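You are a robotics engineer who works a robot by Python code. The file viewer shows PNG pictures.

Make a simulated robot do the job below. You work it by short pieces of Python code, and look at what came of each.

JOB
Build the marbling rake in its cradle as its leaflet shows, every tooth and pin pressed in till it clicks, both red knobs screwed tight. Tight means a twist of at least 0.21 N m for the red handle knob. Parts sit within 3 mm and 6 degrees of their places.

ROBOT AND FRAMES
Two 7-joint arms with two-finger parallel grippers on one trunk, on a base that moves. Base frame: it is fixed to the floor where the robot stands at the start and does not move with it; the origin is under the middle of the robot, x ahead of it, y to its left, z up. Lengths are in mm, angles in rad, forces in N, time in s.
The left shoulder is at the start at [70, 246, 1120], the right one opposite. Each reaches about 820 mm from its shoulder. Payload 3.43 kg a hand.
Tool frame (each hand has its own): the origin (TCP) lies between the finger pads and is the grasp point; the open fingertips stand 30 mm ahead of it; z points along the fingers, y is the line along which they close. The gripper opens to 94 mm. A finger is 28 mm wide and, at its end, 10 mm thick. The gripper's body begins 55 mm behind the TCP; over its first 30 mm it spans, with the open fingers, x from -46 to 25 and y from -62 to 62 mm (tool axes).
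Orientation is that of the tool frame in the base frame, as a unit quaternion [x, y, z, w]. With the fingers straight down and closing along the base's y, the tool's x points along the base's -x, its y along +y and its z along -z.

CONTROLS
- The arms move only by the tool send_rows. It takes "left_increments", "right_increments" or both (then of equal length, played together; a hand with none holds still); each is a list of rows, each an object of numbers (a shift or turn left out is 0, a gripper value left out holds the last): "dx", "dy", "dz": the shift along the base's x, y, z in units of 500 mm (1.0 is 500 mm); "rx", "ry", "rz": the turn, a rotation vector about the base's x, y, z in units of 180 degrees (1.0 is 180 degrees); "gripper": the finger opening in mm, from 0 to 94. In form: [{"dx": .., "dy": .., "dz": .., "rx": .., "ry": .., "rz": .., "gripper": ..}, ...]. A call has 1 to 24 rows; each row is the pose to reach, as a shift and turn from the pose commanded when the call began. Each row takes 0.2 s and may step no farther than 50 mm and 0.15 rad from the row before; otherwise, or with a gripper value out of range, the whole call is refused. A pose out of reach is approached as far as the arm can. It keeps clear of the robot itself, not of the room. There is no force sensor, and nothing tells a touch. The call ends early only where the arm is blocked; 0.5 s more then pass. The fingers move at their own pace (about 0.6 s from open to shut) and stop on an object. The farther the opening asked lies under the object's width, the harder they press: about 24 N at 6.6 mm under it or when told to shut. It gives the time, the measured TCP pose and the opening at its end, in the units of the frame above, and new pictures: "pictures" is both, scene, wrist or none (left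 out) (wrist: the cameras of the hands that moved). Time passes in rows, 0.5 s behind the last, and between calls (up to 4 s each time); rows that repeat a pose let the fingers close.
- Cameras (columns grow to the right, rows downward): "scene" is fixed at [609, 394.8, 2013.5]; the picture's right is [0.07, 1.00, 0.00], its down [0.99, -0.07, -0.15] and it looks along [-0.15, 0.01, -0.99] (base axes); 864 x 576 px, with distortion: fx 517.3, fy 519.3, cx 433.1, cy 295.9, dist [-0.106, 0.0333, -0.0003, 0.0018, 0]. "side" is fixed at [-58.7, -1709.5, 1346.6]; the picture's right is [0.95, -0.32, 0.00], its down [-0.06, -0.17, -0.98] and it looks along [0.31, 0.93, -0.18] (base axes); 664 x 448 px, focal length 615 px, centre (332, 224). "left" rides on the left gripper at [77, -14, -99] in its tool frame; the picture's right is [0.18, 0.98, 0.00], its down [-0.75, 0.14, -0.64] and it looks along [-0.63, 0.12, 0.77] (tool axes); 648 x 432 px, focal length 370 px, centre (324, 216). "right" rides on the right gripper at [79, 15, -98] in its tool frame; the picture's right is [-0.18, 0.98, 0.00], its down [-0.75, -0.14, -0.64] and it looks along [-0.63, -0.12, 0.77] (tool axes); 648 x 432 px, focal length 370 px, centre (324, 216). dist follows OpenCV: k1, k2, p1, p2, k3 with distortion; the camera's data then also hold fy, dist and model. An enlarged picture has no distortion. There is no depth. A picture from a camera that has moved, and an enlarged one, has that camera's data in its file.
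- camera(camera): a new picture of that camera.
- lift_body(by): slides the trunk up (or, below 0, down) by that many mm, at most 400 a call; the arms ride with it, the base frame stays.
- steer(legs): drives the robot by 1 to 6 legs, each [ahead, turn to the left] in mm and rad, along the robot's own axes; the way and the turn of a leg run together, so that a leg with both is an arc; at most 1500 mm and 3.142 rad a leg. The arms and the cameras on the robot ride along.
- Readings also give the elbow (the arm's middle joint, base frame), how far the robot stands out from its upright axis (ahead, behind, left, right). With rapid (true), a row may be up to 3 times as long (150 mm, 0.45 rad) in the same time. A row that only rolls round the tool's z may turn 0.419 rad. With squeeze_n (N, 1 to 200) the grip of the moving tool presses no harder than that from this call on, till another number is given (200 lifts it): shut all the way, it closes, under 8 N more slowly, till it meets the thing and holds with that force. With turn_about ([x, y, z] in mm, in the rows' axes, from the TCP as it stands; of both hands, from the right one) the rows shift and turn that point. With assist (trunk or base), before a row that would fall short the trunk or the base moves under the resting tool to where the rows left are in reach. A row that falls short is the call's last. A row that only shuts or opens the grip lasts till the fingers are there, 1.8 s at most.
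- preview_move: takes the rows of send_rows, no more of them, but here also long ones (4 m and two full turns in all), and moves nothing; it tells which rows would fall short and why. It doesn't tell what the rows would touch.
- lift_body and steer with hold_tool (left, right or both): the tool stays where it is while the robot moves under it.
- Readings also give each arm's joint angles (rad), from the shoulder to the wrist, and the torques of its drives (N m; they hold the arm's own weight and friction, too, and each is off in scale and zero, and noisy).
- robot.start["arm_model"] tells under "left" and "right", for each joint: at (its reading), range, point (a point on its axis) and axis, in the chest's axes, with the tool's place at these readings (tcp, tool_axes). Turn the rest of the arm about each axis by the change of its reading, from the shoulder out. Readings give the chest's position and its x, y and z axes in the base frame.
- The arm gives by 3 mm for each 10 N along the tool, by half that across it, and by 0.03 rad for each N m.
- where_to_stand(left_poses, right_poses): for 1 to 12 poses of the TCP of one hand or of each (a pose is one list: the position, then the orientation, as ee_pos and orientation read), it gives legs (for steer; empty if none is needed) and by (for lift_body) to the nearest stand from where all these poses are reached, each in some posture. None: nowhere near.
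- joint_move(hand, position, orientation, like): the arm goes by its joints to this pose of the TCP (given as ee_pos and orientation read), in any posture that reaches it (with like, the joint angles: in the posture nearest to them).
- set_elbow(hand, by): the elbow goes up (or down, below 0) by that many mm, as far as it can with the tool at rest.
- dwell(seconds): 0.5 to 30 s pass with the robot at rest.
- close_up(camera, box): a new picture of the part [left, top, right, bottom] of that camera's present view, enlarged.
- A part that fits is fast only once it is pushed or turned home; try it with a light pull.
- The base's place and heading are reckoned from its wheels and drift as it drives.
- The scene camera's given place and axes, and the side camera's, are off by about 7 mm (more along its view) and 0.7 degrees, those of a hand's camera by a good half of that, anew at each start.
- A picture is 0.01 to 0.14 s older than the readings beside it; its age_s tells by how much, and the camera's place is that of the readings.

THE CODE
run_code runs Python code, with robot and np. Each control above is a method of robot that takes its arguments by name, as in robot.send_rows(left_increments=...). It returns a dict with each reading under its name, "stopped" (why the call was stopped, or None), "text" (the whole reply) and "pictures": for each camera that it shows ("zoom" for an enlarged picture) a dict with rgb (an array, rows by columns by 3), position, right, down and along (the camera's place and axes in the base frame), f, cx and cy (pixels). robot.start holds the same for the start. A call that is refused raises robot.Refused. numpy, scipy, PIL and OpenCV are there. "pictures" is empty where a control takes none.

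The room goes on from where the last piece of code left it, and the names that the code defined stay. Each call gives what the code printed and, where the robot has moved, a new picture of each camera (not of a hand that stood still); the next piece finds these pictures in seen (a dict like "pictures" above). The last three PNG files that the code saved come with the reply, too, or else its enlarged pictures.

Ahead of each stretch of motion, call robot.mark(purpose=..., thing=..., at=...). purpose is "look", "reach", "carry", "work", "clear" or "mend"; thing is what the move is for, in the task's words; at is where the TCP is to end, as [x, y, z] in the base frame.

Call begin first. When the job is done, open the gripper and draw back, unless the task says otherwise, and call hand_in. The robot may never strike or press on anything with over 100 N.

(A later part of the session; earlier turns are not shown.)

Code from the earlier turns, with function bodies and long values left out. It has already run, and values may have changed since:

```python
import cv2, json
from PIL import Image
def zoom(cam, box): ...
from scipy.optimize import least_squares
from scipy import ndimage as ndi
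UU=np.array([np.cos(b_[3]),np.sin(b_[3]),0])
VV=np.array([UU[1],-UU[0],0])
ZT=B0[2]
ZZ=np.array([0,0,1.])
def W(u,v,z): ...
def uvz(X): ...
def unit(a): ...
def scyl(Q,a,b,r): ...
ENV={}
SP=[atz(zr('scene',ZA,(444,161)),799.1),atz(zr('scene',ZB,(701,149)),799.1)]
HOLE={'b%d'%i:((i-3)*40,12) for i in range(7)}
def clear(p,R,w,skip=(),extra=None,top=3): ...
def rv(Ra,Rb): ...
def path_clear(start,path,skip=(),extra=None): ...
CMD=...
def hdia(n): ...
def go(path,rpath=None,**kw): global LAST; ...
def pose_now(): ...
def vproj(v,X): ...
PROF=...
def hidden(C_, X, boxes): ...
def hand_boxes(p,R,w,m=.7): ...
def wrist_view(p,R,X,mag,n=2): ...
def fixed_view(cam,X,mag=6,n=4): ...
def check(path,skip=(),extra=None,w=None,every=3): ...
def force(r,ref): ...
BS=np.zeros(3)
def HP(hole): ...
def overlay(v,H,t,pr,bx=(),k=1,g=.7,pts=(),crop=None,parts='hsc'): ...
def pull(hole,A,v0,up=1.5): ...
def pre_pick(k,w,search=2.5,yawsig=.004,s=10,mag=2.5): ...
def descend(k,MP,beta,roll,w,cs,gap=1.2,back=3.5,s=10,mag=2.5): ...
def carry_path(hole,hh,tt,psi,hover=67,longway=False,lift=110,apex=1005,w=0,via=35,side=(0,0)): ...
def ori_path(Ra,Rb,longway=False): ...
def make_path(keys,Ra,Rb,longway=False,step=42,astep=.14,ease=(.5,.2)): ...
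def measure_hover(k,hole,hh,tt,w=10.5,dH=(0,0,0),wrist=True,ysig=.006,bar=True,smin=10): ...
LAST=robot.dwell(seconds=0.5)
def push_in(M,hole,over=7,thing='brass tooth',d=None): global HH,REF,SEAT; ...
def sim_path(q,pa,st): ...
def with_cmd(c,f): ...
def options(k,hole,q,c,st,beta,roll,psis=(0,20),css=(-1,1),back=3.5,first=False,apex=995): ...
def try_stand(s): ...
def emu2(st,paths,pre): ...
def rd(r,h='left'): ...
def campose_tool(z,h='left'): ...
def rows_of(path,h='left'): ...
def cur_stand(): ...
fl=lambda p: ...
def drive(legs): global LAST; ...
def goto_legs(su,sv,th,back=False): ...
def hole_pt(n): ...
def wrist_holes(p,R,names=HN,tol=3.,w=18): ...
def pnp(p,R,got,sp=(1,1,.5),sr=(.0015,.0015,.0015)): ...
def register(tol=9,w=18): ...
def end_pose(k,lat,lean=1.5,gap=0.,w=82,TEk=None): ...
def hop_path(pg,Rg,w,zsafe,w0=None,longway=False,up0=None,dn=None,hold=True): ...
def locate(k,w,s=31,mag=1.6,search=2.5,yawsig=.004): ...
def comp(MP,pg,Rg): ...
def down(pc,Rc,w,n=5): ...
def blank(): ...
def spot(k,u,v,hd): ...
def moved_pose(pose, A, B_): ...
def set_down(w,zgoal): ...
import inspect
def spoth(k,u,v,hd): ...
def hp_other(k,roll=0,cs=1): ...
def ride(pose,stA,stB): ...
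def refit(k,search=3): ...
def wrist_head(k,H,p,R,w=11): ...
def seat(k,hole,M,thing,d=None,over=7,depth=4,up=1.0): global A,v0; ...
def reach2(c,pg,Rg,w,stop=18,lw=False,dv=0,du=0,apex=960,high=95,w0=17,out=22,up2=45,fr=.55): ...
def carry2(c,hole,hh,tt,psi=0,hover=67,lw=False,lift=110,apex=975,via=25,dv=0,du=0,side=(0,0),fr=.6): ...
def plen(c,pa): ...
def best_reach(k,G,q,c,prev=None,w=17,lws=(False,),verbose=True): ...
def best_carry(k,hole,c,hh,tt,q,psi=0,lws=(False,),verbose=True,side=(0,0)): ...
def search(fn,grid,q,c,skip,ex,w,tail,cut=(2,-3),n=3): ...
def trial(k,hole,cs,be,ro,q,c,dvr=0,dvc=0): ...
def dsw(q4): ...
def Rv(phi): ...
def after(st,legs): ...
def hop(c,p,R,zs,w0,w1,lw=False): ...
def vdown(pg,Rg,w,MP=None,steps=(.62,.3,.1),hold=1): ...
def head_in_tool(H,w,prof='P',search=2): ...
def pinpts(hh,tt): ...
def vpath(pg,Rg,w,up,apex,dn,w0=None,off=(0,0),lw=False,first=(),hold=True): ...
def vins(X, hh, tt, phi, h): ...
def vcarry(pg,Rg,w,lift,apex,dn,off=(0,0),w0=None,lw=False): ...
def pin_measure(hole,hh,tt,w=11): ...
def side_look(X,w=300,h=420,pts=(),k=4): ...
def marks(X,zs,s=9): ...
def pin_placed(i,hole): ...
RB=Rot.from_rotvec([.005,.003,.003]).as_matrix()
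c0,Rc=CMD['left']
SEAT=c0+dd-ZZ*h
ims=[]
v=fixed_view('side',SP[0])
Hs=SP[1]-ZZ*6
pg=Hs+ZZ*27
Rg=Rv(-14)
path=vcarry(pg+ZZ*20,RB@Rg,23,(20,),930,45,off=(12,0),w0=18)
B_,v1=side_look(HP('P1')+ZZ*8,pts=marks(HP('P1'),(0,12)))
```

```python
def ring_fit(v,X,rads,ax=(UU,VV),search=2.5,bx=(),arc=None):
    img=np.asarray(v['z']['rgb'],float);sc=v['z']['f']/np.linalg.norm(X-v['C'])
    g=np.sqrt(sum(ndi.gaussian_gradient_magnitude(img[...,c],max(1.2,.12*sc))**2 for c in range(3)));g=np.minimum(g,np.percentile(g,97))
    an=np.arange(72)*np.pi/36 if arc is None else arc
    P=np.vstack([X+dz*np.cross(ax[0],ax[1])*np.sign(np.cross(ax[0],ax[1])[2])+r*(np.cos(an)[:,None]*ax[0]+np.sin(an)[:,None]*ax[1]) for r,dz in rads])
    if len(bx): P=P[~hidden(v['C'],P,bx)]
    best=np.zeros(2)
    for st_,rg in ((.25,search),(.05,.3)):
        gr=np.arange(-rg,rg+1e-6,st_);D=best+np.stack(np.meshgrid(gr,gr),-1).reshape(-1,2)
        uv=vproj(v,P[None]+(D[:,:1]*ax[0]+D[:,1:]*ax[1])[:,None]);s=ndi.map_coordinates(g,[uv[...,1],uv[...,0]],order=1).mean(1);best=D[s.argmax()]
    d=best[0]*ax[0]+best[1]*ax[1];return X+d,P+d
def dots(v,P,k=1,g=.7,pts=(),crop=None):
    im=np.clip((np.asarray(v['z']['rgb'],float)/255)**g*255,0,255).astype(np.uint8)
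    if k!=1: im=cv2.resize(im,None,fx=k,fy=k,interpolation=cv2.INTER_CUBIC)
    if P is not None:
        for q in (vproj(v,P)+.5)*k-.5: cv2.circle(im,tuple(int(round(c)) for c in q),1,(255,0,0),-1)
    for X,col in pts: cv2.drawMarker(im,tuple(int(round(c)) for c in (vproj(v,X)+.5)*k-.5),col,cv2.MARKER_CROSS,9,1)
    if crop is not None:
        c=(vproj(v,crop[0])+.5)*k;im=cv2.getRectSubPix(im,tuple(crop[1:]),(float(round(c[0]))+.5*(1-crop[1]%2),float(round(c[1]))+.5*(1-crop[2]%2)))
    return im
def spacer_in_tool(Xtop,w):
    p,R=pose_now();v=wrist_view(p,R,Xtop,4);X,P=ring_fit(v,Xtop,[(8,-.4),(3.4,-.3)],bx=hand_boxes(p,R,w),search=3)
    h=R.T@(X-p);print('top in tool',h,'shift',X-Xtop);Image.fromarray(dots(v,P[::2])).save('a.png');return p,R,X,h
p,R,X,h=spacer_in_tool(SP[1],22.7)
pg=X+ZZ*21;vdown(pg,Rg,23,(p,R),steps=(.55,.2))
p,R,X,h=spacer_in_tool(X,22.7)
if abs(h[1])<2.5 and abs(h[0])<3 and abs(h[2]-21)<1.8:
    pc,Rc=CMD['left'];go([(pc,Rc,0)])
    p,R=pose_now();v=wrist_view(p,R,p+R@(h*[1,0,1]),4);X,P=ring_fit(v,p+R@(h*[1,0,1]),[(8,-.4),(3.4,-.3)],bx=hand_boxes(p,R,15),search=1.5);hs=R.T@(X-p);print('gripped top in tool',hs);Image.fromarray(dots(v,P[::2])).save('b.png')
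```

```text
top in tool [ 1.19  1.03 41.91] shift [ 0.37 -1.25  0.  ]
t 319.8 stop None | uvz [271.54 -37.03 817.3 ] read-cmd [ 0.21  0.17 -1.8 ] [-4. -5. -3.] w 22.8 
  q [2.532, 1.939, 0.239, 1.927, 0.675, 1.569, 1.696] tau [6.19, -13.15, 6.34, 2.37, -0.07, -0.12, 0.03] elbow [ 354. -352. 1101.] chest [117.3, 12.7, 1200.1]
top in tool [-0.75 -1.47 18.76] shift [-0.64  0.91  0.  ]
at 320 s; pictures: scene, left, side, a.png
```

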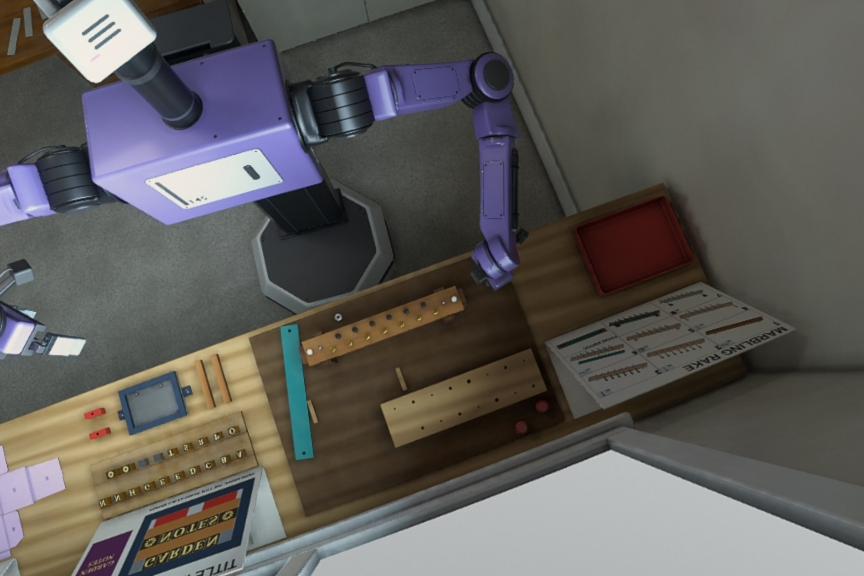

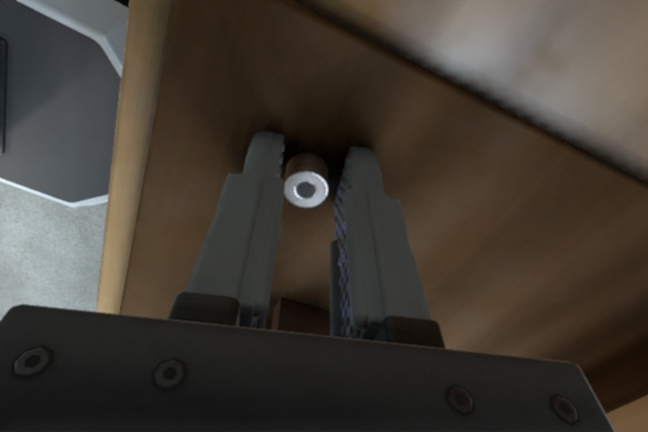

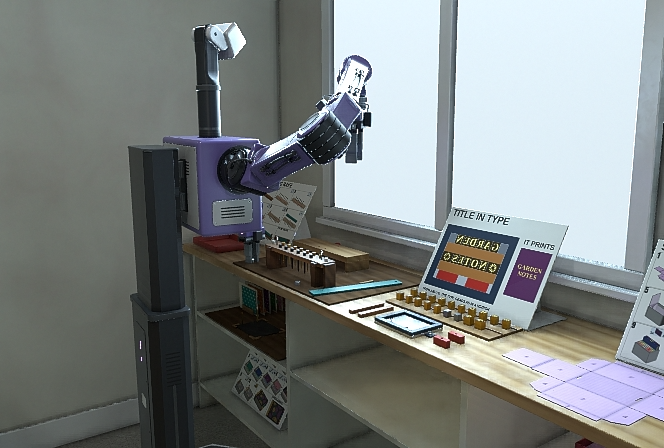

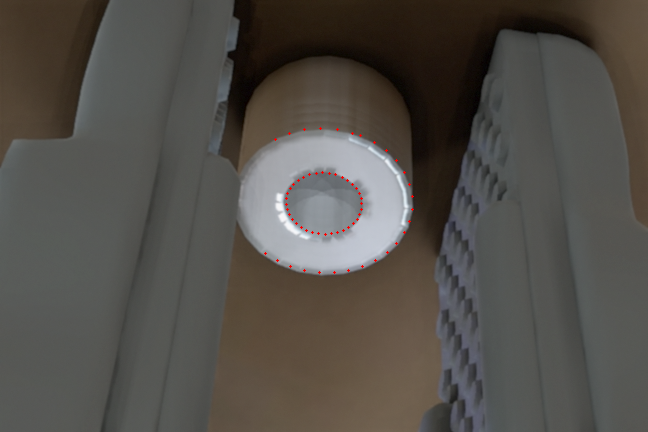

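```python
pc,Rc=CMD['left'];go([(pc,Rc,0)])
p,R=pose_now();X0=p+R@(h*[1,0,1]);v=wrist_view(p,R,X0,4);X,P=ring_fit(v,X0,[(8,-.4),(3.4,-.3)],bx=hand_boxes(p,R,15),search=1.5);hs=R.T@(X-p);print('gripped top in tool',hs);Image.fromarray(dots(v,P[::2])).save('b.png')
TT=unit(R.T@(-ZZ)*[1,0,1]);print(TT)
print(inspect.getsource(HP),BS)
HOLE_ST={0:(-143,0),1:(143,0)}
def studtop(i):
    u,v=HOLE_ST[i];return W(u+BS[0]-BS[2]*v/100,v+BS[1]+BS[2]*u/100,903.5)
def sppts(h): return np.array([h+[8*np.cos(a),8*np.sin(a),z] for z in (0,12) for a in np.arange(8)*np.pi/4])
pb,Rb=vins(studtop(1),hs,TT,-14,12+15);Rb=RB@Rb
path=vcarry(pb,Rb,0,(15,50),955,8,off=(30,0))
print([uvz(x[0]).round().tolist() for x in path])
s=check(path,skip=('sp1','mat','table'),extra=sppts(hs),w=15)
```

```text
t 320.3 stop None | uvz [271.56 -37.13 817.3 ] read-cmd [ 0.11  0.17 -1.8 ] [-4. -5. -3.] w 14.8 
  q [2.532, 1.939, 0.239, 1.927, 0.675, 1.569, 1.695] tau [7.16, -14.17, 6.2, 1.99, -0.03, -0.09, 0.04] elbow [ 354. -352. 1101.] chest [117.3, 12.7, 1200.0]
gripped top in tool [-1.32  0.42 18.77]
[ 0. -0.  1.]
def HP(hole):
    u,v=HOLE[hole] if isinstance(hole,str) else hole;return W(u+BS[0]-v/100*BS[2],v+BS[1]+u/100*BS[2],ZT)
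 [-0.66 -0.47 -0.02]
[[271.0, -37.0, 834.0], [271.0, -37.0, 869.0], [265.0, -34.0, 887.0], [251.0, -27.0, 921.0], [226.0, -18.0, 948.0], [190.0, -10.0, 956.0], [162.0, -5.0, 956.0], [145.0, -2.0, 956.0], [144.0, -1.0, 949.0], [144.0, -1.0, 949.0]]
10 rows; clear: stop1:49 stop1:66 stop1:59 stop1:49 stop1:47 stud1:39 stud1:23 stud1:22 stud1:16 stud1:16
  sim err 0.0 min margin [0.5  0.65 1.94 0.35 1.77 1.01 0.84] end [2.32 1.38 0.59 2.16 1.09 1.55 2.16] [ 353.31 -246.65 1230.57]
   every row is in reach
at 320 s; pictures: scene, left, side, b.png
```

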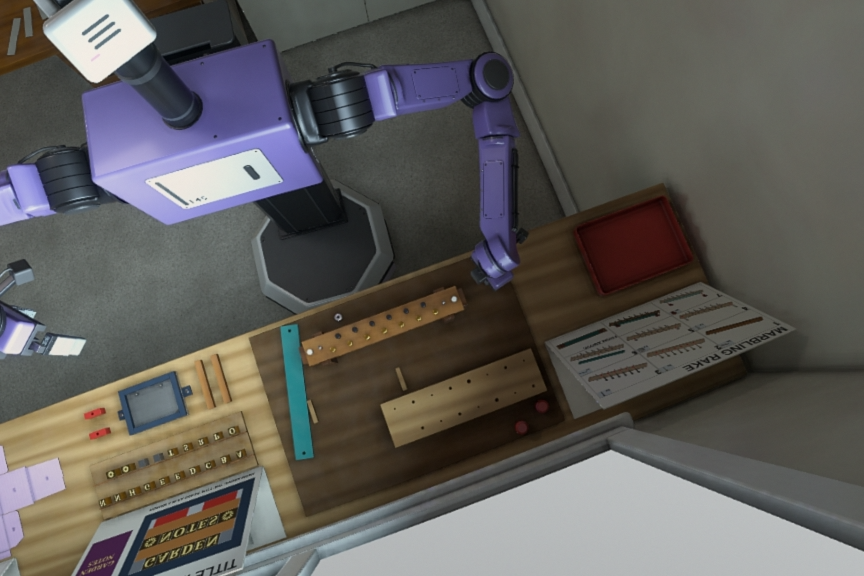

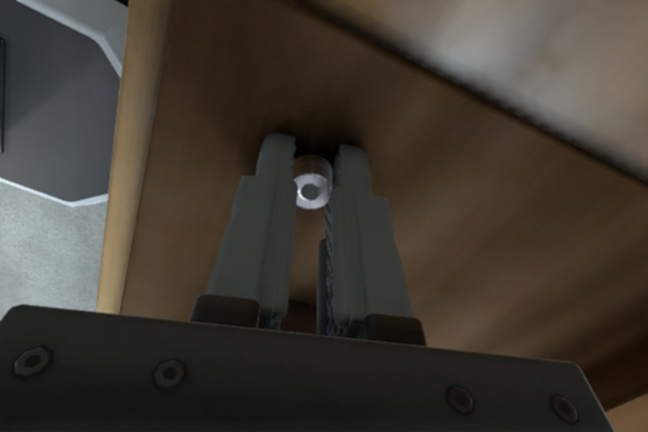

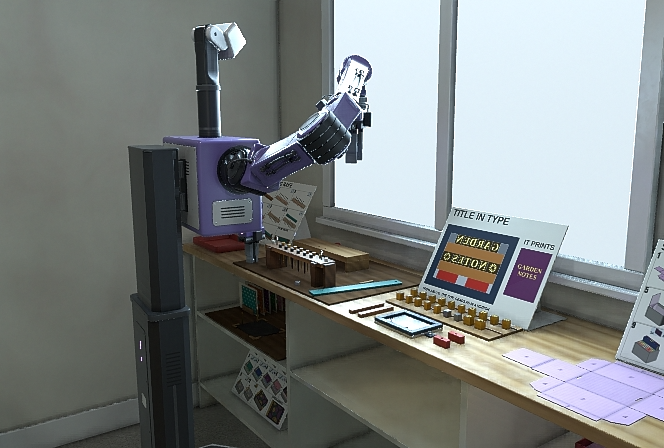

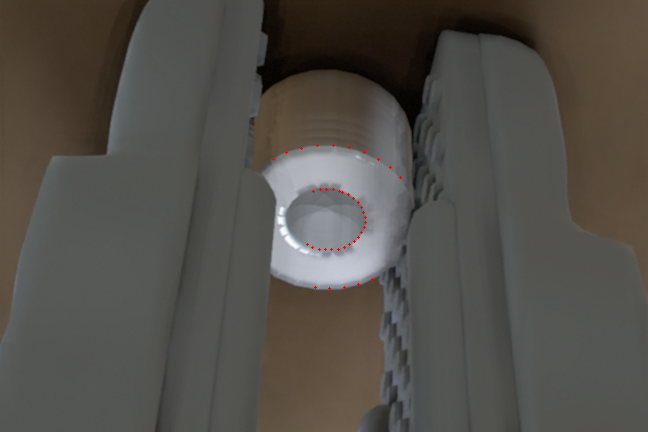

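```python
def bar_update2(names=None,show=None):
    global BS
    A_=[];b_=[];ims=[]
    for n in (names or HOLE):
        u,v=HOLE[n];X=HP(n)+ZZ*12;vw=fixed_view('scene',X,6,2);X2,P=ring_fit(vw,X,[(5.9,-1)],search=2);q=uvz(X2)[:2]-[u,v];A_+=[[1,0,-v/100],[0,1,u/100]];b_+=list(q)
        if show and n in show: ims.append(dots(vw,P[::3],6,.8,(),(X,300,300)))
    A_=np.array(A_);b_=np.array(b_);s=least_squares(lambda x:(A_@x-b_)/.15,BS,loss='cauchy');BS=s.x;print('bar',BS,'res',(A_@BS-b_).round(1).reshape(-1,2).tolist())
    return ims
ims=bar_update2(show=('P0','b3','P1'))
for i in (0,1):
    vw=fixed_view('scene',studtop(i),6,4);ims.append(dots(vw,None,6,.8,[(studtop(i),(255,0,0)),(studtop(i)-ZZ*32.4,(0,0,255))],(studtop(i),300,300)))
Image.fromarray(np.hstack(ims)).save('b.png')
pb,Rb=vins(studtop(1),hs,TT,-14,12+16);Rb=RB@Rb
path=vcarry(pb,Rb,0,(15,50),955,6,off=(30,0))
robot.mark(purpose='carry',thing='spacer',at=fl(pb-ZZ*48));go(path)
def stud_measure(i,hs,w=15,L=12):
    p,R=pose_now();S=studtop(i);bot=p+R@(hs+[0,0,L]);print('readings: bore-stud',uvz(bot)-uvz(S),'pose-cmd',p-CMD['left'][0],(rv(CMD['left'][1],R)*1000).round(1))
    vw=wrist_view(p,R,S,4);S2,P=ring_fit(vw,S,[(1.75,0)],search=2.5)
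    print('wrist: bore-stud',uvz(bot)-uvz(S2))
    ring=lambda X,r:np.array([X+r*(np.cos(a)*UU+np.sin(a)*VV) for a in np.arange(24)*np.pi/12])
    A=dots(vw,np.vstack([P[::6],ring(bot,8),ring(p+R@hs,3.4),ring(S2-ZZ*32.4,3)]),1.5,.8,[(np.array([bot[0],bot[1],S[2]]),(255,0,255))],(S+ZZ*8,560,600))
    vs=fixed_view('side',S);B_=dots(vs,ring(bot,8)[::2],4,.85,[(S,(0,0,255)),(np.array([bot[0],bot[1],S[2]]),(255,0,255))],(S+ZZ*8,360,600))
    Image.fromarray(np.hstack([A,B_])).save('a.png');return dict(p=p,R=R,bot=bot,S=S2)
MS=stud_measure(1,hs)
```

```text
bar [ 0.03  0.05 -0.18] res [[-0.1, -0.6], [-0.1, -0.4], [-0.0, -0.5], [-0.1, -0.5], [0.1, -0.6], [-0.0, -0.5], [-0.5, -0.2], [0.0, 0.2], [0.0, 0.4], [0.1, -0.0], [0.2, 0.2], [-0.1, 0.1], [0.0, 0.0], [0.3, 0.0], [0.4, 0.1]]
t 322.6 stop None | uvz [142.18  -3.14 948.3 ] read-cmd [-1.5  -2.63 -1.96] [-1. -4. -3.] w 14.8 
  q [2.447, 1.34, 0.447, 2.159, 1.143, 1.489, 2.185] tau [10.69, -10.34, 6.55, -0.25, 0.08, -0.1, 0.08] elbow [ 351. -249. 1244.] chest [117.4, 12.8, 1200.0]
readings: bore-stud [-1.07 -2.14 14.22] pose-cmd [-1.77 -1.7  -1.77] [-1.8 -3.2 -3. ]
wrist: bore-stud [-2.32 -1.64 14.22]
at 323 s; pictures: scene, left, side, b.png, a.png
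```

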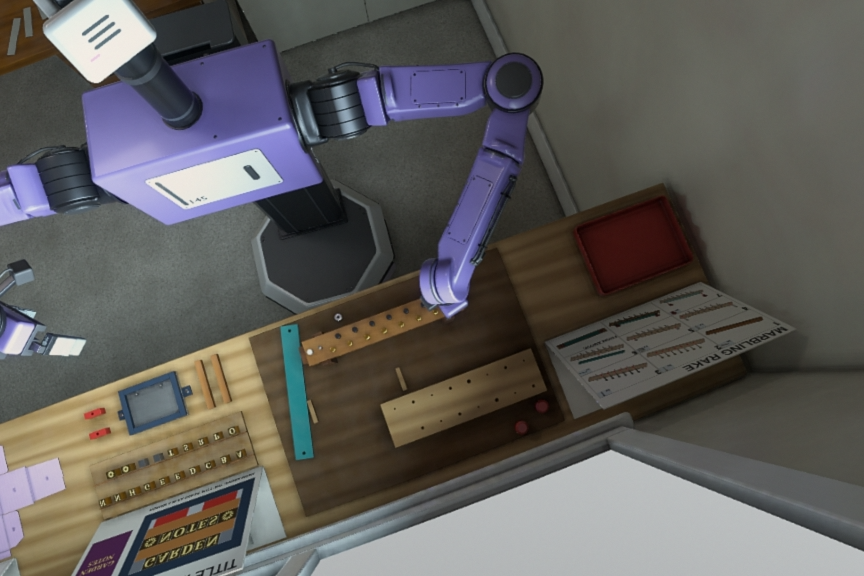

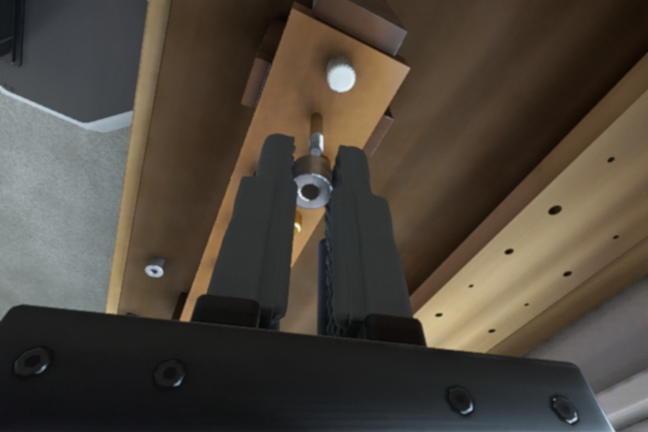

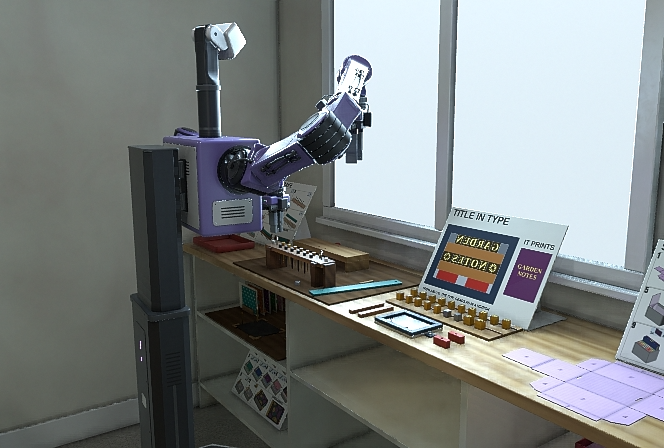

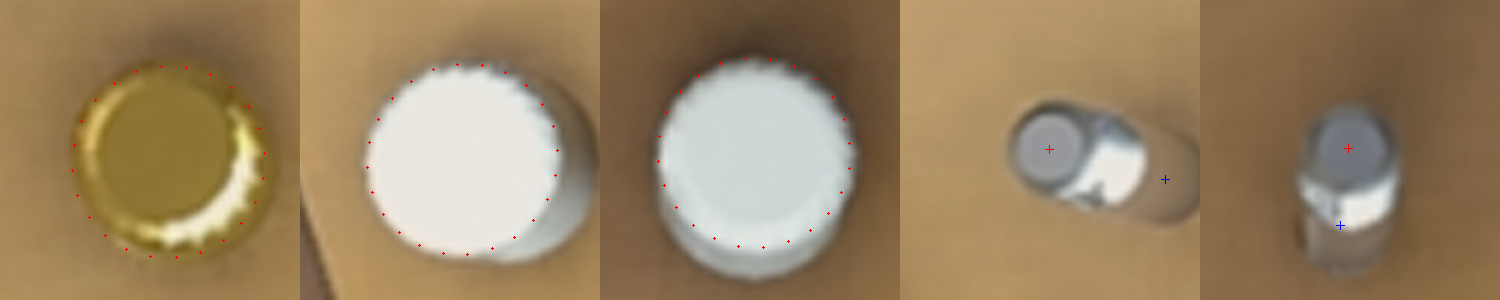

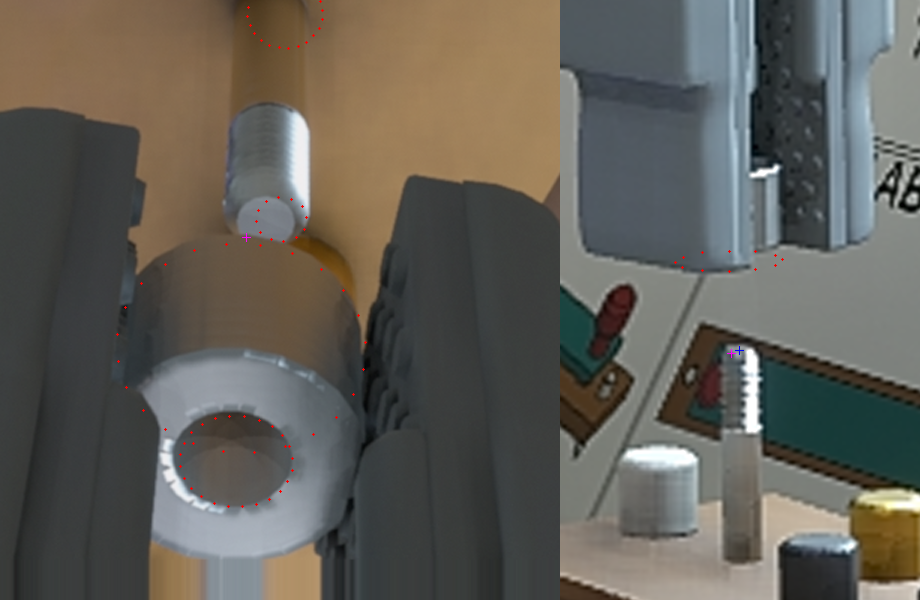

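```python
p,R=MS['p'],MS['R'];S=studtop(1);vs=fixed_view('side',S+ZZ*20,6,6);w=14.8
E=[]
for s in (1,-1):
    for y in (w/2,w/2+10):
        for x in (-14,14):
            E+=[[x,s*y,z] for z in np.arange(4,30.1,2)]
        E+=[[x,s*y,30] for x in np.arange(-14,14.1,2)]
E=p+np.array(E)@R.T
ring=lambda X,r:np.array([X+r*(np.cos(a)*UU+np.sin(a)*VV) for a in np.arange(24)*np.pi/12])
im=dots(vs,E,7,.8,[(x,(0,255,0)) for x in ring(p+R@hs,8)[::2]]+[(S,(0,0,255))],(S+ZZ*22,800,700))
Image.fromarray(im).save('a.png');Image.fromarray(dots(vs,None,7,.8,(),(S+ZZ*22,800,700))).save('b.png')
print(rd(LAST)[0]-p, [campose_tool(zoom('left',[0,0,648,432]))[0]-p for _ in range(2)])
```

```text
[ 0.28 -0.94 -0.19] [array([-0.28,  0.94,  0.19]), array([-0.28,  0.94,  0.19])]
at 323 s; pictures: a.png, b.png
```

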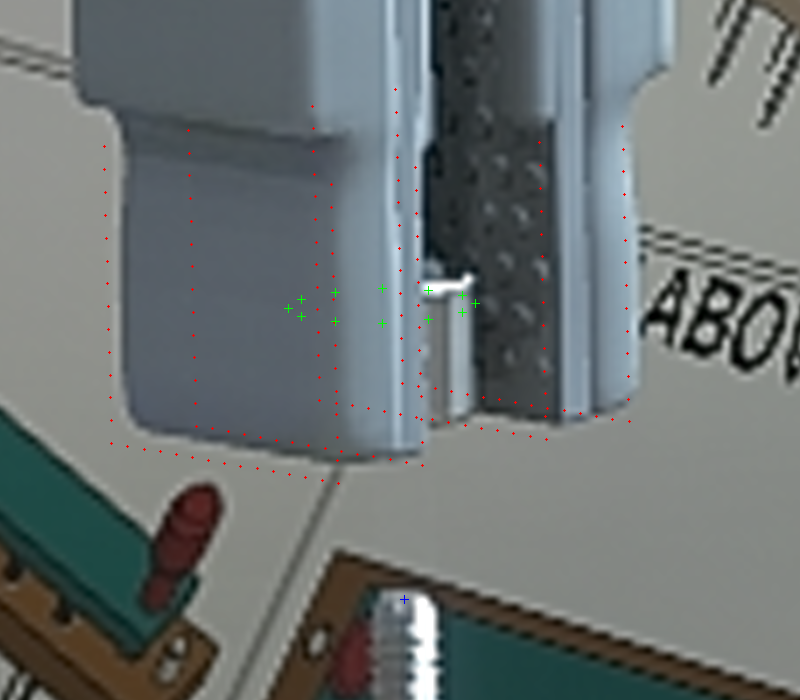

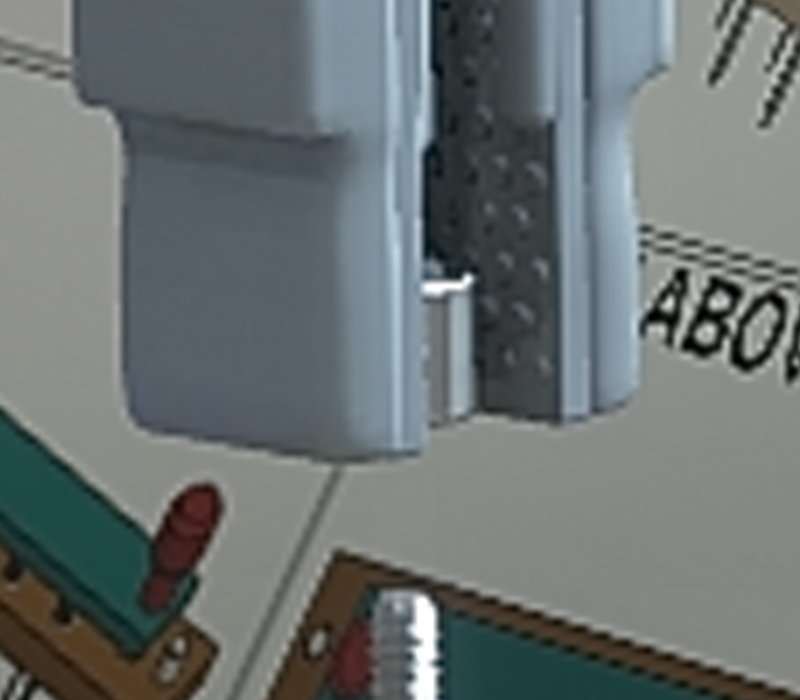

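```python
hs=np.array([-.6,.2,17.9]);c0,Rc=CMD['left'];dd=.8*UU+1.6*VV;REF=LAST
go([(c0+dd-ZZ*6,Rc,0),(c0+dd-ZZ*12.5,Rc,0),(c0+dd-ZZ*12.5,Rc,0)])
def stud_view(i,hs,L=12,r=8):
    p,R=pose_now();S=studtop(i);bot=p+R@(hs+[0,0,L]);print('readings: bore-stud',uvz(bot)-uvz(S),'pose-cmd',p-CMD['left'][0])
    vw=wrist_view(p,R,S-ZZ*10,3.5);ax=[(np.array([bot[0],bot[1],S[2]-z]),(255,0,255)) for z in (12,22,32.4)]
    A=dots(vw,np.vstack([ring(bot,r),ring(p+R@hs,3.4),ring(np.array([bot[0],bot[1],ZT]),3),ring(np.array([bot[0],bot[1],S[2]-12.2]),3)]),1.5,.8,ax,(S-ZZ*6,500,640))
    vs=fixed_view('side',S);B_=dots(vs,None,6,.85,[(S,(0,0,255))]+[(np.array([bot[0],bot[1],S[2]+z]),(255,0,255)) for z in (0,-12)]+marks(bot,(0,L),r),(S+ZZ*2,460,640))
    Image.fromarray(np.hstack([A,B_])).save('a.png');return p,R,bot
p,R,bot=stud_view(1,hs)
```

```text
t 323.4 stop None | uvz [144.23  -0.95 937.3 ] read-cmd [-1.29 -1.26 -0.46] [-2. -6. -3.] w 14.8 
  q [2.405, 1.33, 0.447, 2.143, 1.145, 1.44, 2.203] tau [10.65, -10.35, 6.18, -0.18, -0.08, -0.12, 0.09] elbow [ 349. -243. 1242.] chest [117.4, 12.8, 1200.0]
readings: bore-stud [ 1.26 -0.38  3.8 ] pose-cmd [-1.54 -0.67 -0.56]
at 323 s; pictures: scene, left, side, a.png
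```

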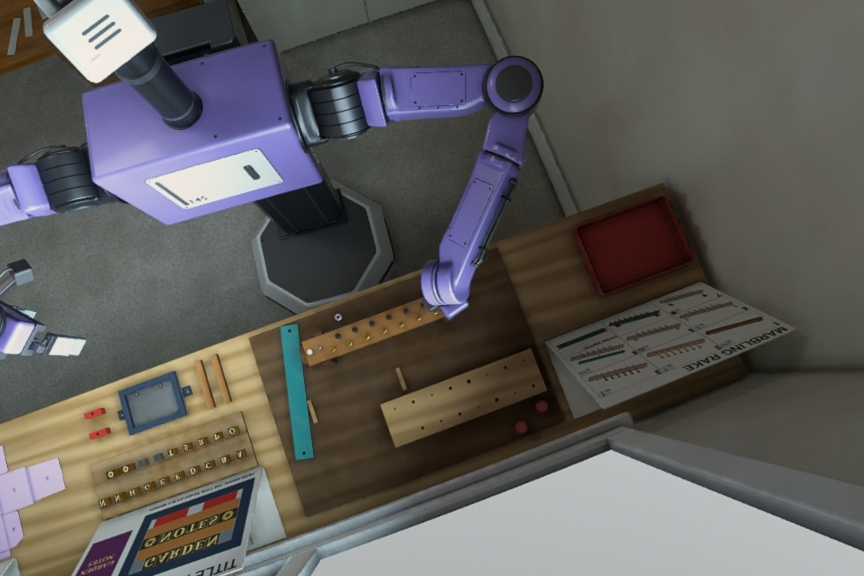

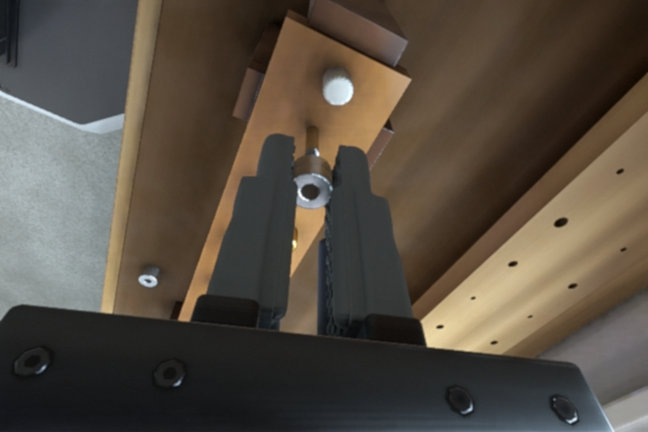

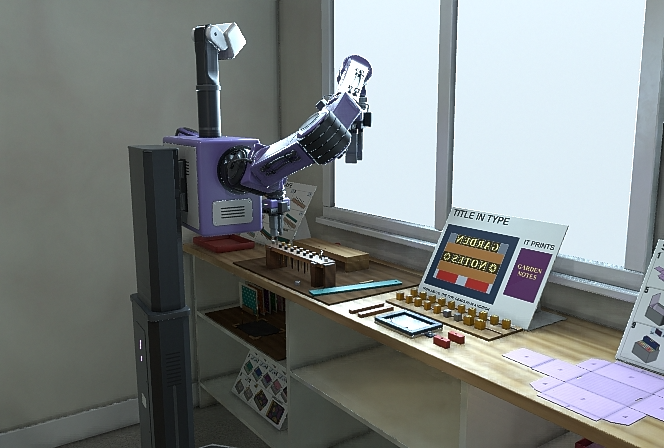

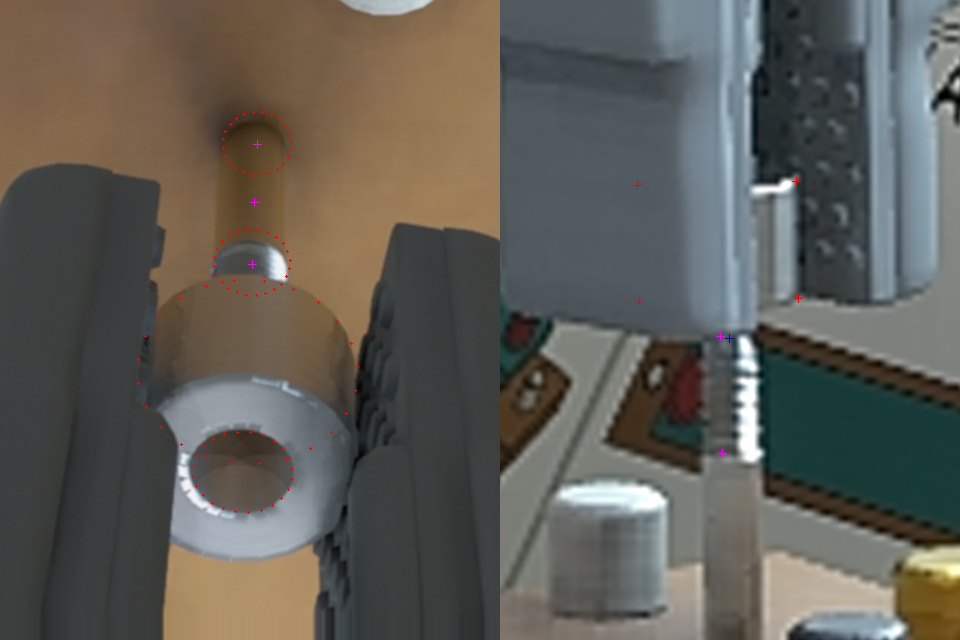

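```python
c0,Rc=CMD['left'];dd=-.9*UU+.1*VV;REF=LAST;p0_=p;h=bot[2]-ZT;SEAT=c0+dd-ZZ*h
go([(c0+dd-ZZ*1,Rc,0),(c0+dd-ZZ*4.5,Rc,0),(c0+dd-ZZ*8.5,Rc,0)]);F=force(LAST,REF);p,R=pose_now();print('F',F,uvz(p)-uvz(p0_))
if F[2]<5 and p0_[2]-p[2]>6.5:
    go([(SEAT+ZZ*15,Rc,0),(SEAT+ZZ*5,Rc,0),(SEAT+ZZ*1,Rc,0),(SEAT+ZZ*1,Rc,0)]);print('F',force(LAST,REF))
p,R=pose_now();print('bottom over bar',(p+R@(hs+[0,0,12]))[2]-ZT)
A,v0=side_look(studtop(1)-ZZ*22,pts=marks(studtop(1)-ZZ*32.4,(0,12)),w=420);z=zoom('left',[240,110,400,217]);Image.fromarray(np.hstack([A,z['rgb'][:420]])).save('a.png')
```

```text
t 324.4 stop None | uvz [144.51  -1.18 929.8 ] read-cmd [-1.94 -0.23  0.54] [-4. -5. -4.] w 14.8 
  q [2.37, 1.311, 0.452, 2.136, 1.152, 1.403, 2.224] tau [10.88, -9.88, 6.41, -0.16, 0.05, -0.08, 0.09] elbow [ 351. -239. 1242.] chest [117.5, 12.8, 1200.0]
F [ 0.1  0.4 -0.9] [-0.86 -0.03 -8.12]
t 325.3 stop None | uvz [145.14  -0.15 901.5 ] read-cmd [-1.14  0.67 -1.02] [-4. -5. -1.] w 14.4 
  q [2.278, 1.278, 0.459, 2.108, 1.154, 1.306, 2.274] tau [10.71, -9.14, 5.93, 0.12, -0.03, -0.34, 0.08] elbow [ 344. -231. 1243.] chest [117.1, 12.7, 1200.1]
F [ 1.3 -0.4  1.9]
bottom over bar 0.9877732282717488
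at 325 s; pictures: scene, left, side, a.png
```

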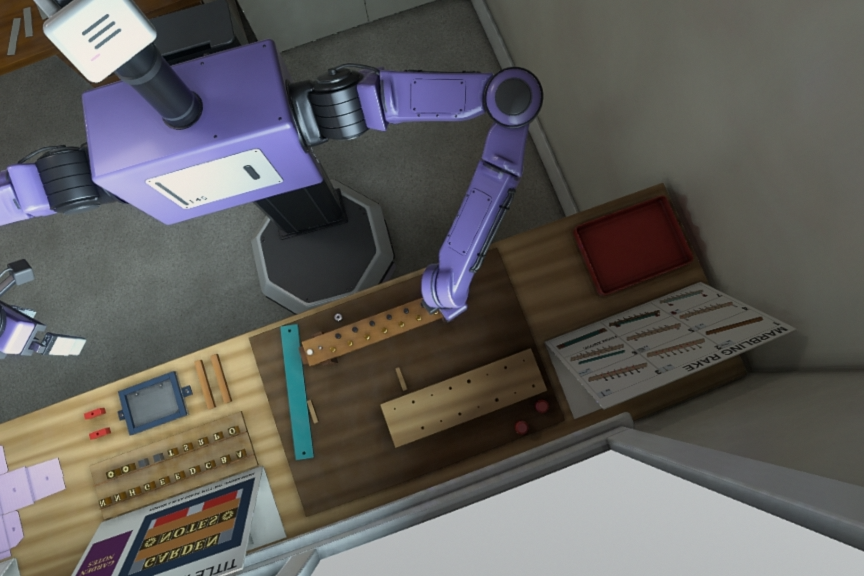

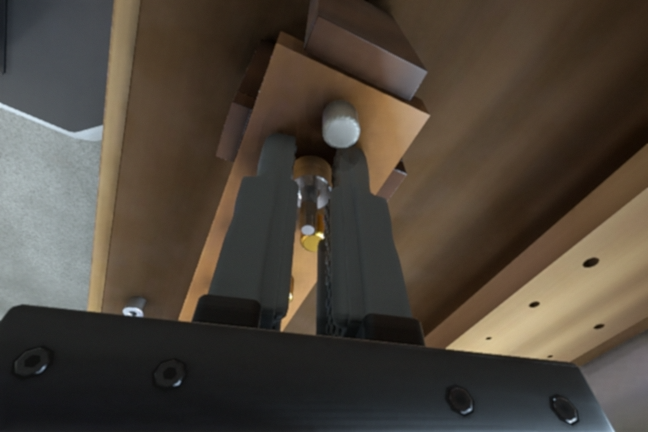

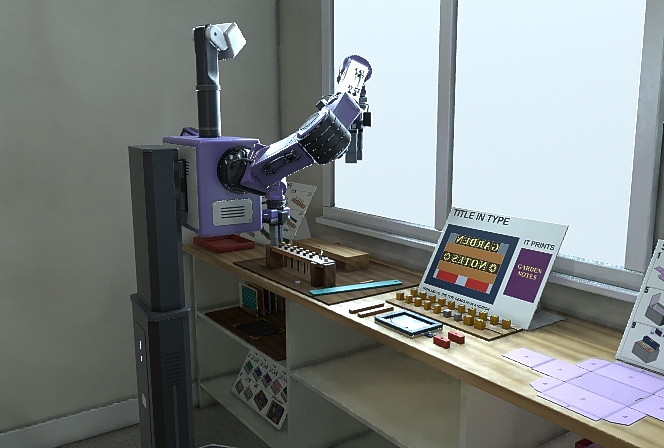

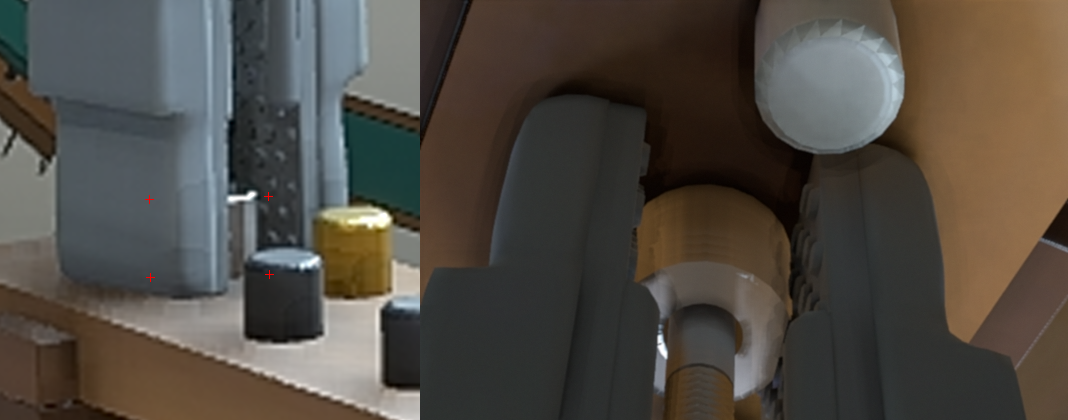

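```python
robot.mark(purpose='clear',thing='spacer',at=fl(SEAT+ZZ*40))
c0,Rc=CMD['left'];go([(c0,Rc,21)])
ENV['sp1']=lambda Q:scyl(Q,[143,0,871],[143,0,883],8)
vw=fixed_view('scene',SP[0],6,4);X0,P=ring_fit(vw,SP[0],[(7.9,-.3),(3.4,-.3)]);print(X0-SP[0])
pg=X0+ZZ*21.3
for ph in (60,75,90,105): print(ph,clear(pg,Rv(ph),23,skip=('sp0','mat','table'),top=3))
Rg=Rv(90);path=vcarry(pg+ZZ*20,RB@Rg,23,(14,40),952,75,off=(-20,-5),w0=21)
print([uvz(x[0]).round().tolist() for x in path])
s=check(path,skip=('mat','table'));blank()
```

```text
t 325.9 stop None | uvz [144.58  -0.01 901.5 ] read-cmd [-0.84  0.17 -1.02] [-3. -3. -1.] w 21.0 
  q [2.274, 1.272, 0.461, 2.107, 1.155, 1.304, 2.274] tau [11.5, -7.6, 5.53, 0.13, -0.22, -0.05, 0.01] elbow [ 344. -226. 1245.] chest [116.8, 12.3, 1200.0]
[ 0.11 -0.38  0.  ]
60 [(4.2, 'beam'), (7.4, 'leg-1'), (13.7, 'KD')]
75 [(4.3, 'beam'), (7.3, 'leg-1'), (19.5, 'KD')]
90 [(8.4, 'leg-1'), (12.8, 'beam'), (22.1, 'KD')]
105 [(4.3, 'beam'), (11.0, 'KE'), (14.4, 'leg-1')]
[[144.0, 1.0, 917.0], [144.0, 1.0, 943.0], [132.0, -3.0, 949.0], [111.0, -8.0, 952.0], [90.0, -14.0, 952.0], [70.0, -19.0, 952.0], [50.0, -25.0, 952.0], [31.0, -30.0, 951.0], [12.0, -35.0, 948.0], [-5.0, -40.0, 945.0], [-22.0, -44.0, 941.0], [-37.0, -49.0, 937.0], [-52.0, -53.0, 932.0], [-67.0, -57.0, 925.0], [-82.0, -61.0, 916.0], [-97.0, -65.0, 897.0], [-97.0, -65.0, 867.0], [-97.0, -65.0, 848.0], [-97.0, -65.0, 840.0], [-97.0, -65.0, 840.0]]
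20 rows; clear: sp1:2 stud1:6 stud1:14 stud1:18 stud1:32 BB:39 KC:39 KF:37 KF:35 KA:32 KA:29 KE:27 KE:24 KE:25 beam:22 beam:20 leg-1:18 leg-1:18 sp0:12 sp0:12
  sim err 0.0 min margin [0.57 0.84 1.71 0.24 1.57 1.39 0.76] end [1.81 0.44 0.8  2.08 1.16 1.04 1.41] [ 159.54  -64.43 1245.63]
   every row is in reach
at 326 s; pictures: scene, left, side, a.png
```

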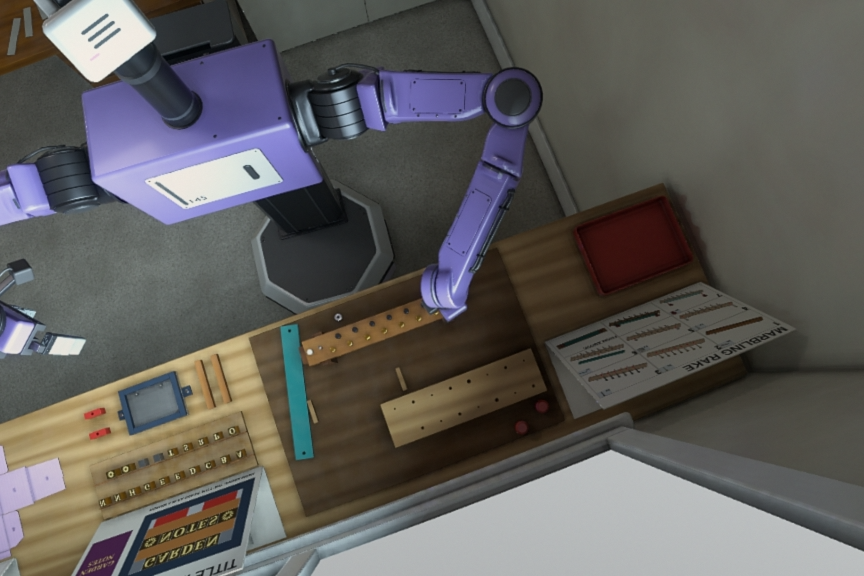

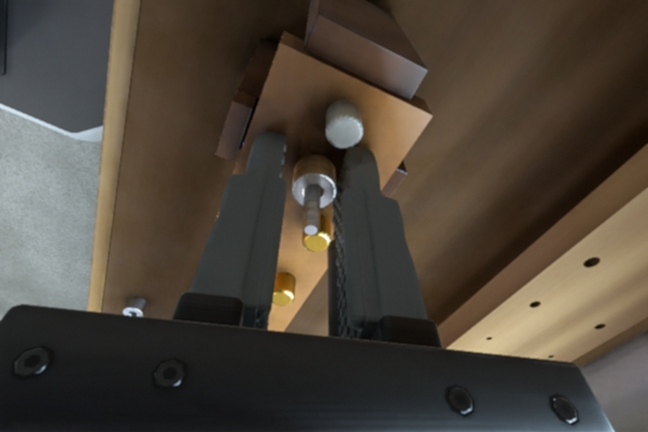

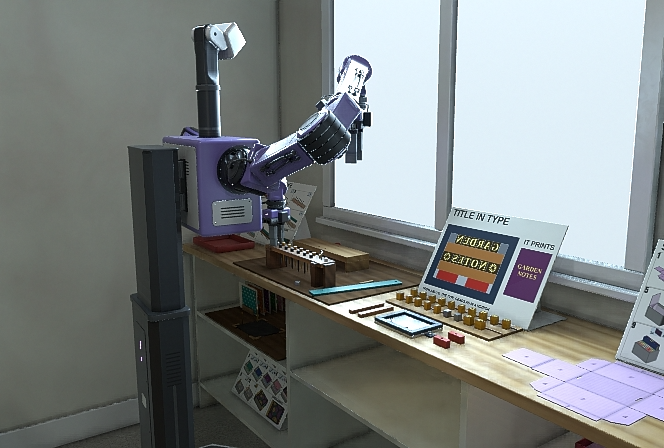

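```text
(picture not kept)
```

```python
robot.mark(purpose='reach',thing='spacer',at=fl(pg));go(path)
p,R=pose_now();print('spacer top in tool by readings',R.T@(X0-p),clear(p,R,23,skip=('sp0','mat','table')))
A,v0=side_look(X0+ZZ*15,pts=[(p+R@np.array([0,0,z]),(255,0,255)) for z in (30,41)]+[(X0,(0,0,255))],w=420);B_,_=side_look(studtop(1)-ZZ*22,pts=marks(studtop(1)-ZZ*32.4,(0,12)),w=300)
Image.fromarray(np.hstack([A,B_])).save('a.png')
```

```text
t 330.2 stop None | uvz [-98.16 -63.42 843.3 ] read-cmd [ 1.9  -0.54  2.99] [-5.  9. -2.] w 22.2 
  q [1.852, 0.412, 0.77, 2.075, 1.222, 0.997, 1.405] tau [15.55, -0.11, 5.04, 0.23, -0.06, -0.14, 0.07] elbow [ 154.  -64. 1258.] chest [117.0, 12.9, 1201.3]
spacer top in tool by readings [-1.54 -0.9  44.48] [(15.3, 'leg-1'), (20.8, 'beam'), (24.8, 'KD')]
at 330 s; pictures: scene, left, side, a.png
```

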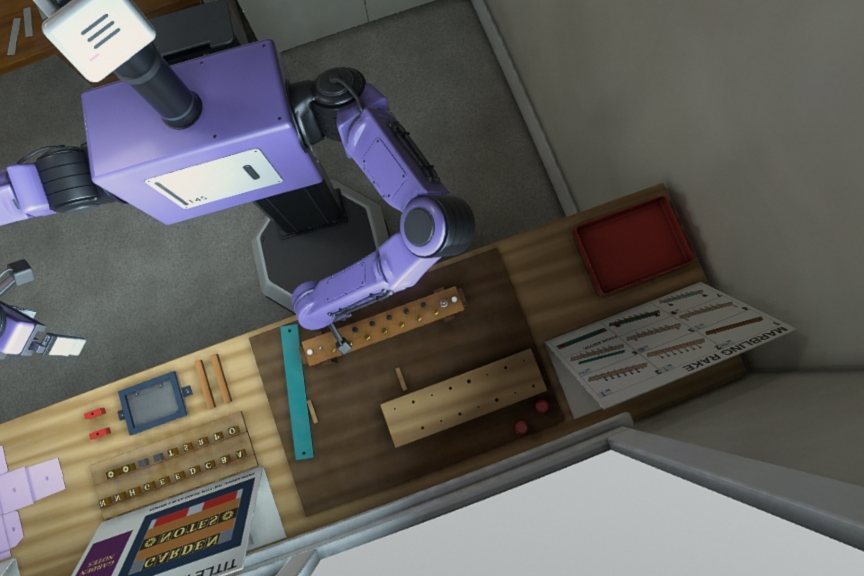

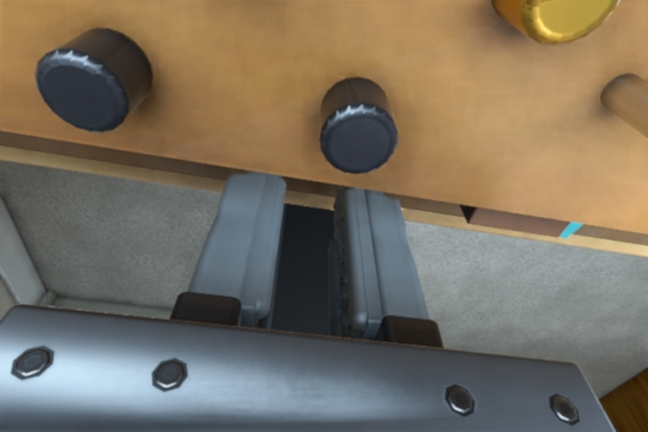

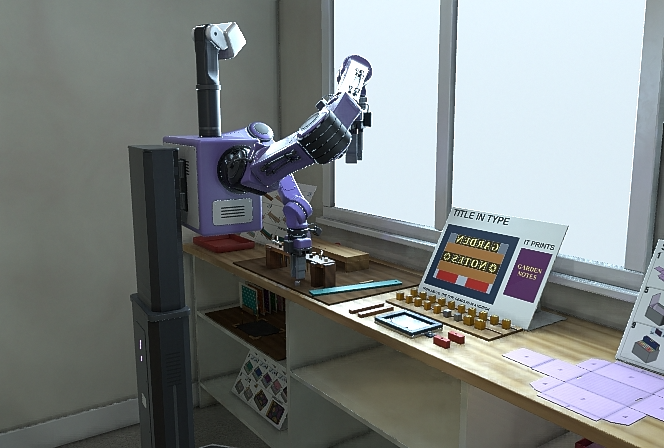

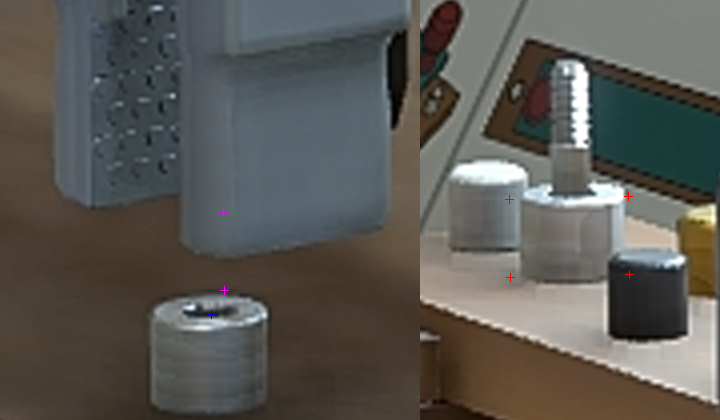

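```python
vdown(pg+ZZ*.8,Rg,23,(p,R),steps=(.55,.2));p,R=pose_now();h=R.T@(X0-p);print('top in tool',h)
if abs(h[1])<2.8 and abs(h[0])<3 and 18.5<h[2]<24.5:
    pc,Rc=CMD['left'];go([(pc,Rc,0)]);p,R=pose_now();hs=R.T@(X0-p)*[1,0,1];TT=unit(R.T@(-ZZ)*[1,0,1]);print(hs,TT)
A,v0=side_look(X0+ZZ*5,pts=[(p+R@np.array([0,0,z]),(255,0,255)) for z in (30,)]+[(X0,(0,0,255))],w=420);Image.fromarray(A).save('a.png')
for ph in (194,14):
    pb,Rb=vins(studtop(0),hs,TT,ph,12+14);Rb=RB@Rb
    path=vcarry(pb,Rb,0,(15,50,85),958,8,off=(0,-10))
    print(ph,[uvz(x[0]).round().tolist() for x in path])
    s=check(path,skip=('sp0','mat','table'),extra=sppts(hs),w=15)
```

```text
t 331.2 stop None | uvz [-96.54 -67.42 818.1 ] read-cmd [-0.21 -0.54  0.15] [-4.  9. -1.] w 22.2 
  q [1.791, 0.391, 0.744, 2.044, 1.152, 0.96, 1.464] tau [15.46, -0.69, 4.89, 0.08, -0.07, -0.13, 0.07] elbow [ 149.  -62. 1239.] chest [117.0, 12.9, 1201.3]
top in tool [ 2.19  1.48 19.12]
t 331.8 stop None | uvz [-96.75 -67.06 818.  ] read-cmd [ 0.19 -0.64  0.05] [-5.  7. -1.] w 15.2 
  q [1.791, 0.389, 0.744, 2.044, 1.152, 0.958, 1.463] tau [15.9, -0.24, 4.83, 0.52, 0.0, 0.0, 0.07] elbow [ 149.  -62. 1239.] chest [117.0, 12.9, 1201.3]
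[ 1.84  0.   19.01] [ 0. -0.  1.]
194 [[-96.0, -67.0, 833.0], [-96.0, -67.0, 868.0], [-96.0, -67.0, 903.0], [-98.0, -65.0, 911.0], [-101.0, -61.0, 920.0], [-105.0, -58.0, 927.0], [-108.0, -55.0, 934.0], [-111.0, -51.0, 941.0], [-114.0, -47.0, 946.0], [-117.0, -43.0, 951.0], [-121.0, -38.0, 954.0], [-124.0, -32.0, 956.0], [-127.0, -26.0, 957.0], [-131.0, -20.0, 957.0], [-134.0, -14.0, 957.0], [-137.0, -7.0, 956.0], [-140.0, -2.0, 956.0], [-141.0, 0.0, 955.0], [-141.0, 1.0, 949.0], [-141.0, 1.0, 949.0]]
20 rows; clear: leg-1:14 leg-1:22 beam:25 beam:24 beam:24 KD:26 KD:26 KD:28 KD:33 stud-1:35 stud-1:30 stud-1:27 stud-1:24 stud-1:24 stud-1:23 stud-1:22 stud-1:21 stud-1:20 stud-1:15 stud-1:15
  sim err 0.0 min margin [0.87 0.76 1.64 0.32 1.3  1.66 1.54] end [ 2.03  0.36  0.92  1.91  1.55  1.19 -0.74] [ 136.26  -75.77 1309.37]
   every row is in reach
14 [[-96.0, -67.0, 833.0], [-96.0, -67.0, 868.0], [-96.0, -67.0, 903.0], [-99.0, -64.0, 913.0], [-104.0, -60.0, 925.0], [-109.0, -55.0, 935.0], [-114.0, -50.0, 944.0], [-119.0, -44.0, 950.0], [-124.0, -37.0, 955.0], [-129.0, -29.0, 957.0], [-133.0, -20.0, 957.0], [-138.0, -11.0, 957.0], [-142.0, -5.0, 956.0], [-144.0, -1.0, 955.0], [-145.0, -0.0, 949.0], [-145.0, -0.0, 949.0]]
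16 rows; clear: leg-1:14 leg-1:22 beam:25 beam:24 beam:25 KD:30 KD:34 stud-1:30 stud-1:28 stud-1:26 stud-1:24 stud-1:22 stud-1:21 stud-1:21 stud-1:15 stud-1:15
  sim err 0.0 min margin [0.93 0.8  1.55 0.32 1.42 1.56 0.6 ] end [1.94 0.41 1.02 1.9  1.43 1.3  2.4 ] [ 147.8   -70.06 1286.06]
   every row is in reach
at 332 s; pictures: scene, left, side, a.png
```

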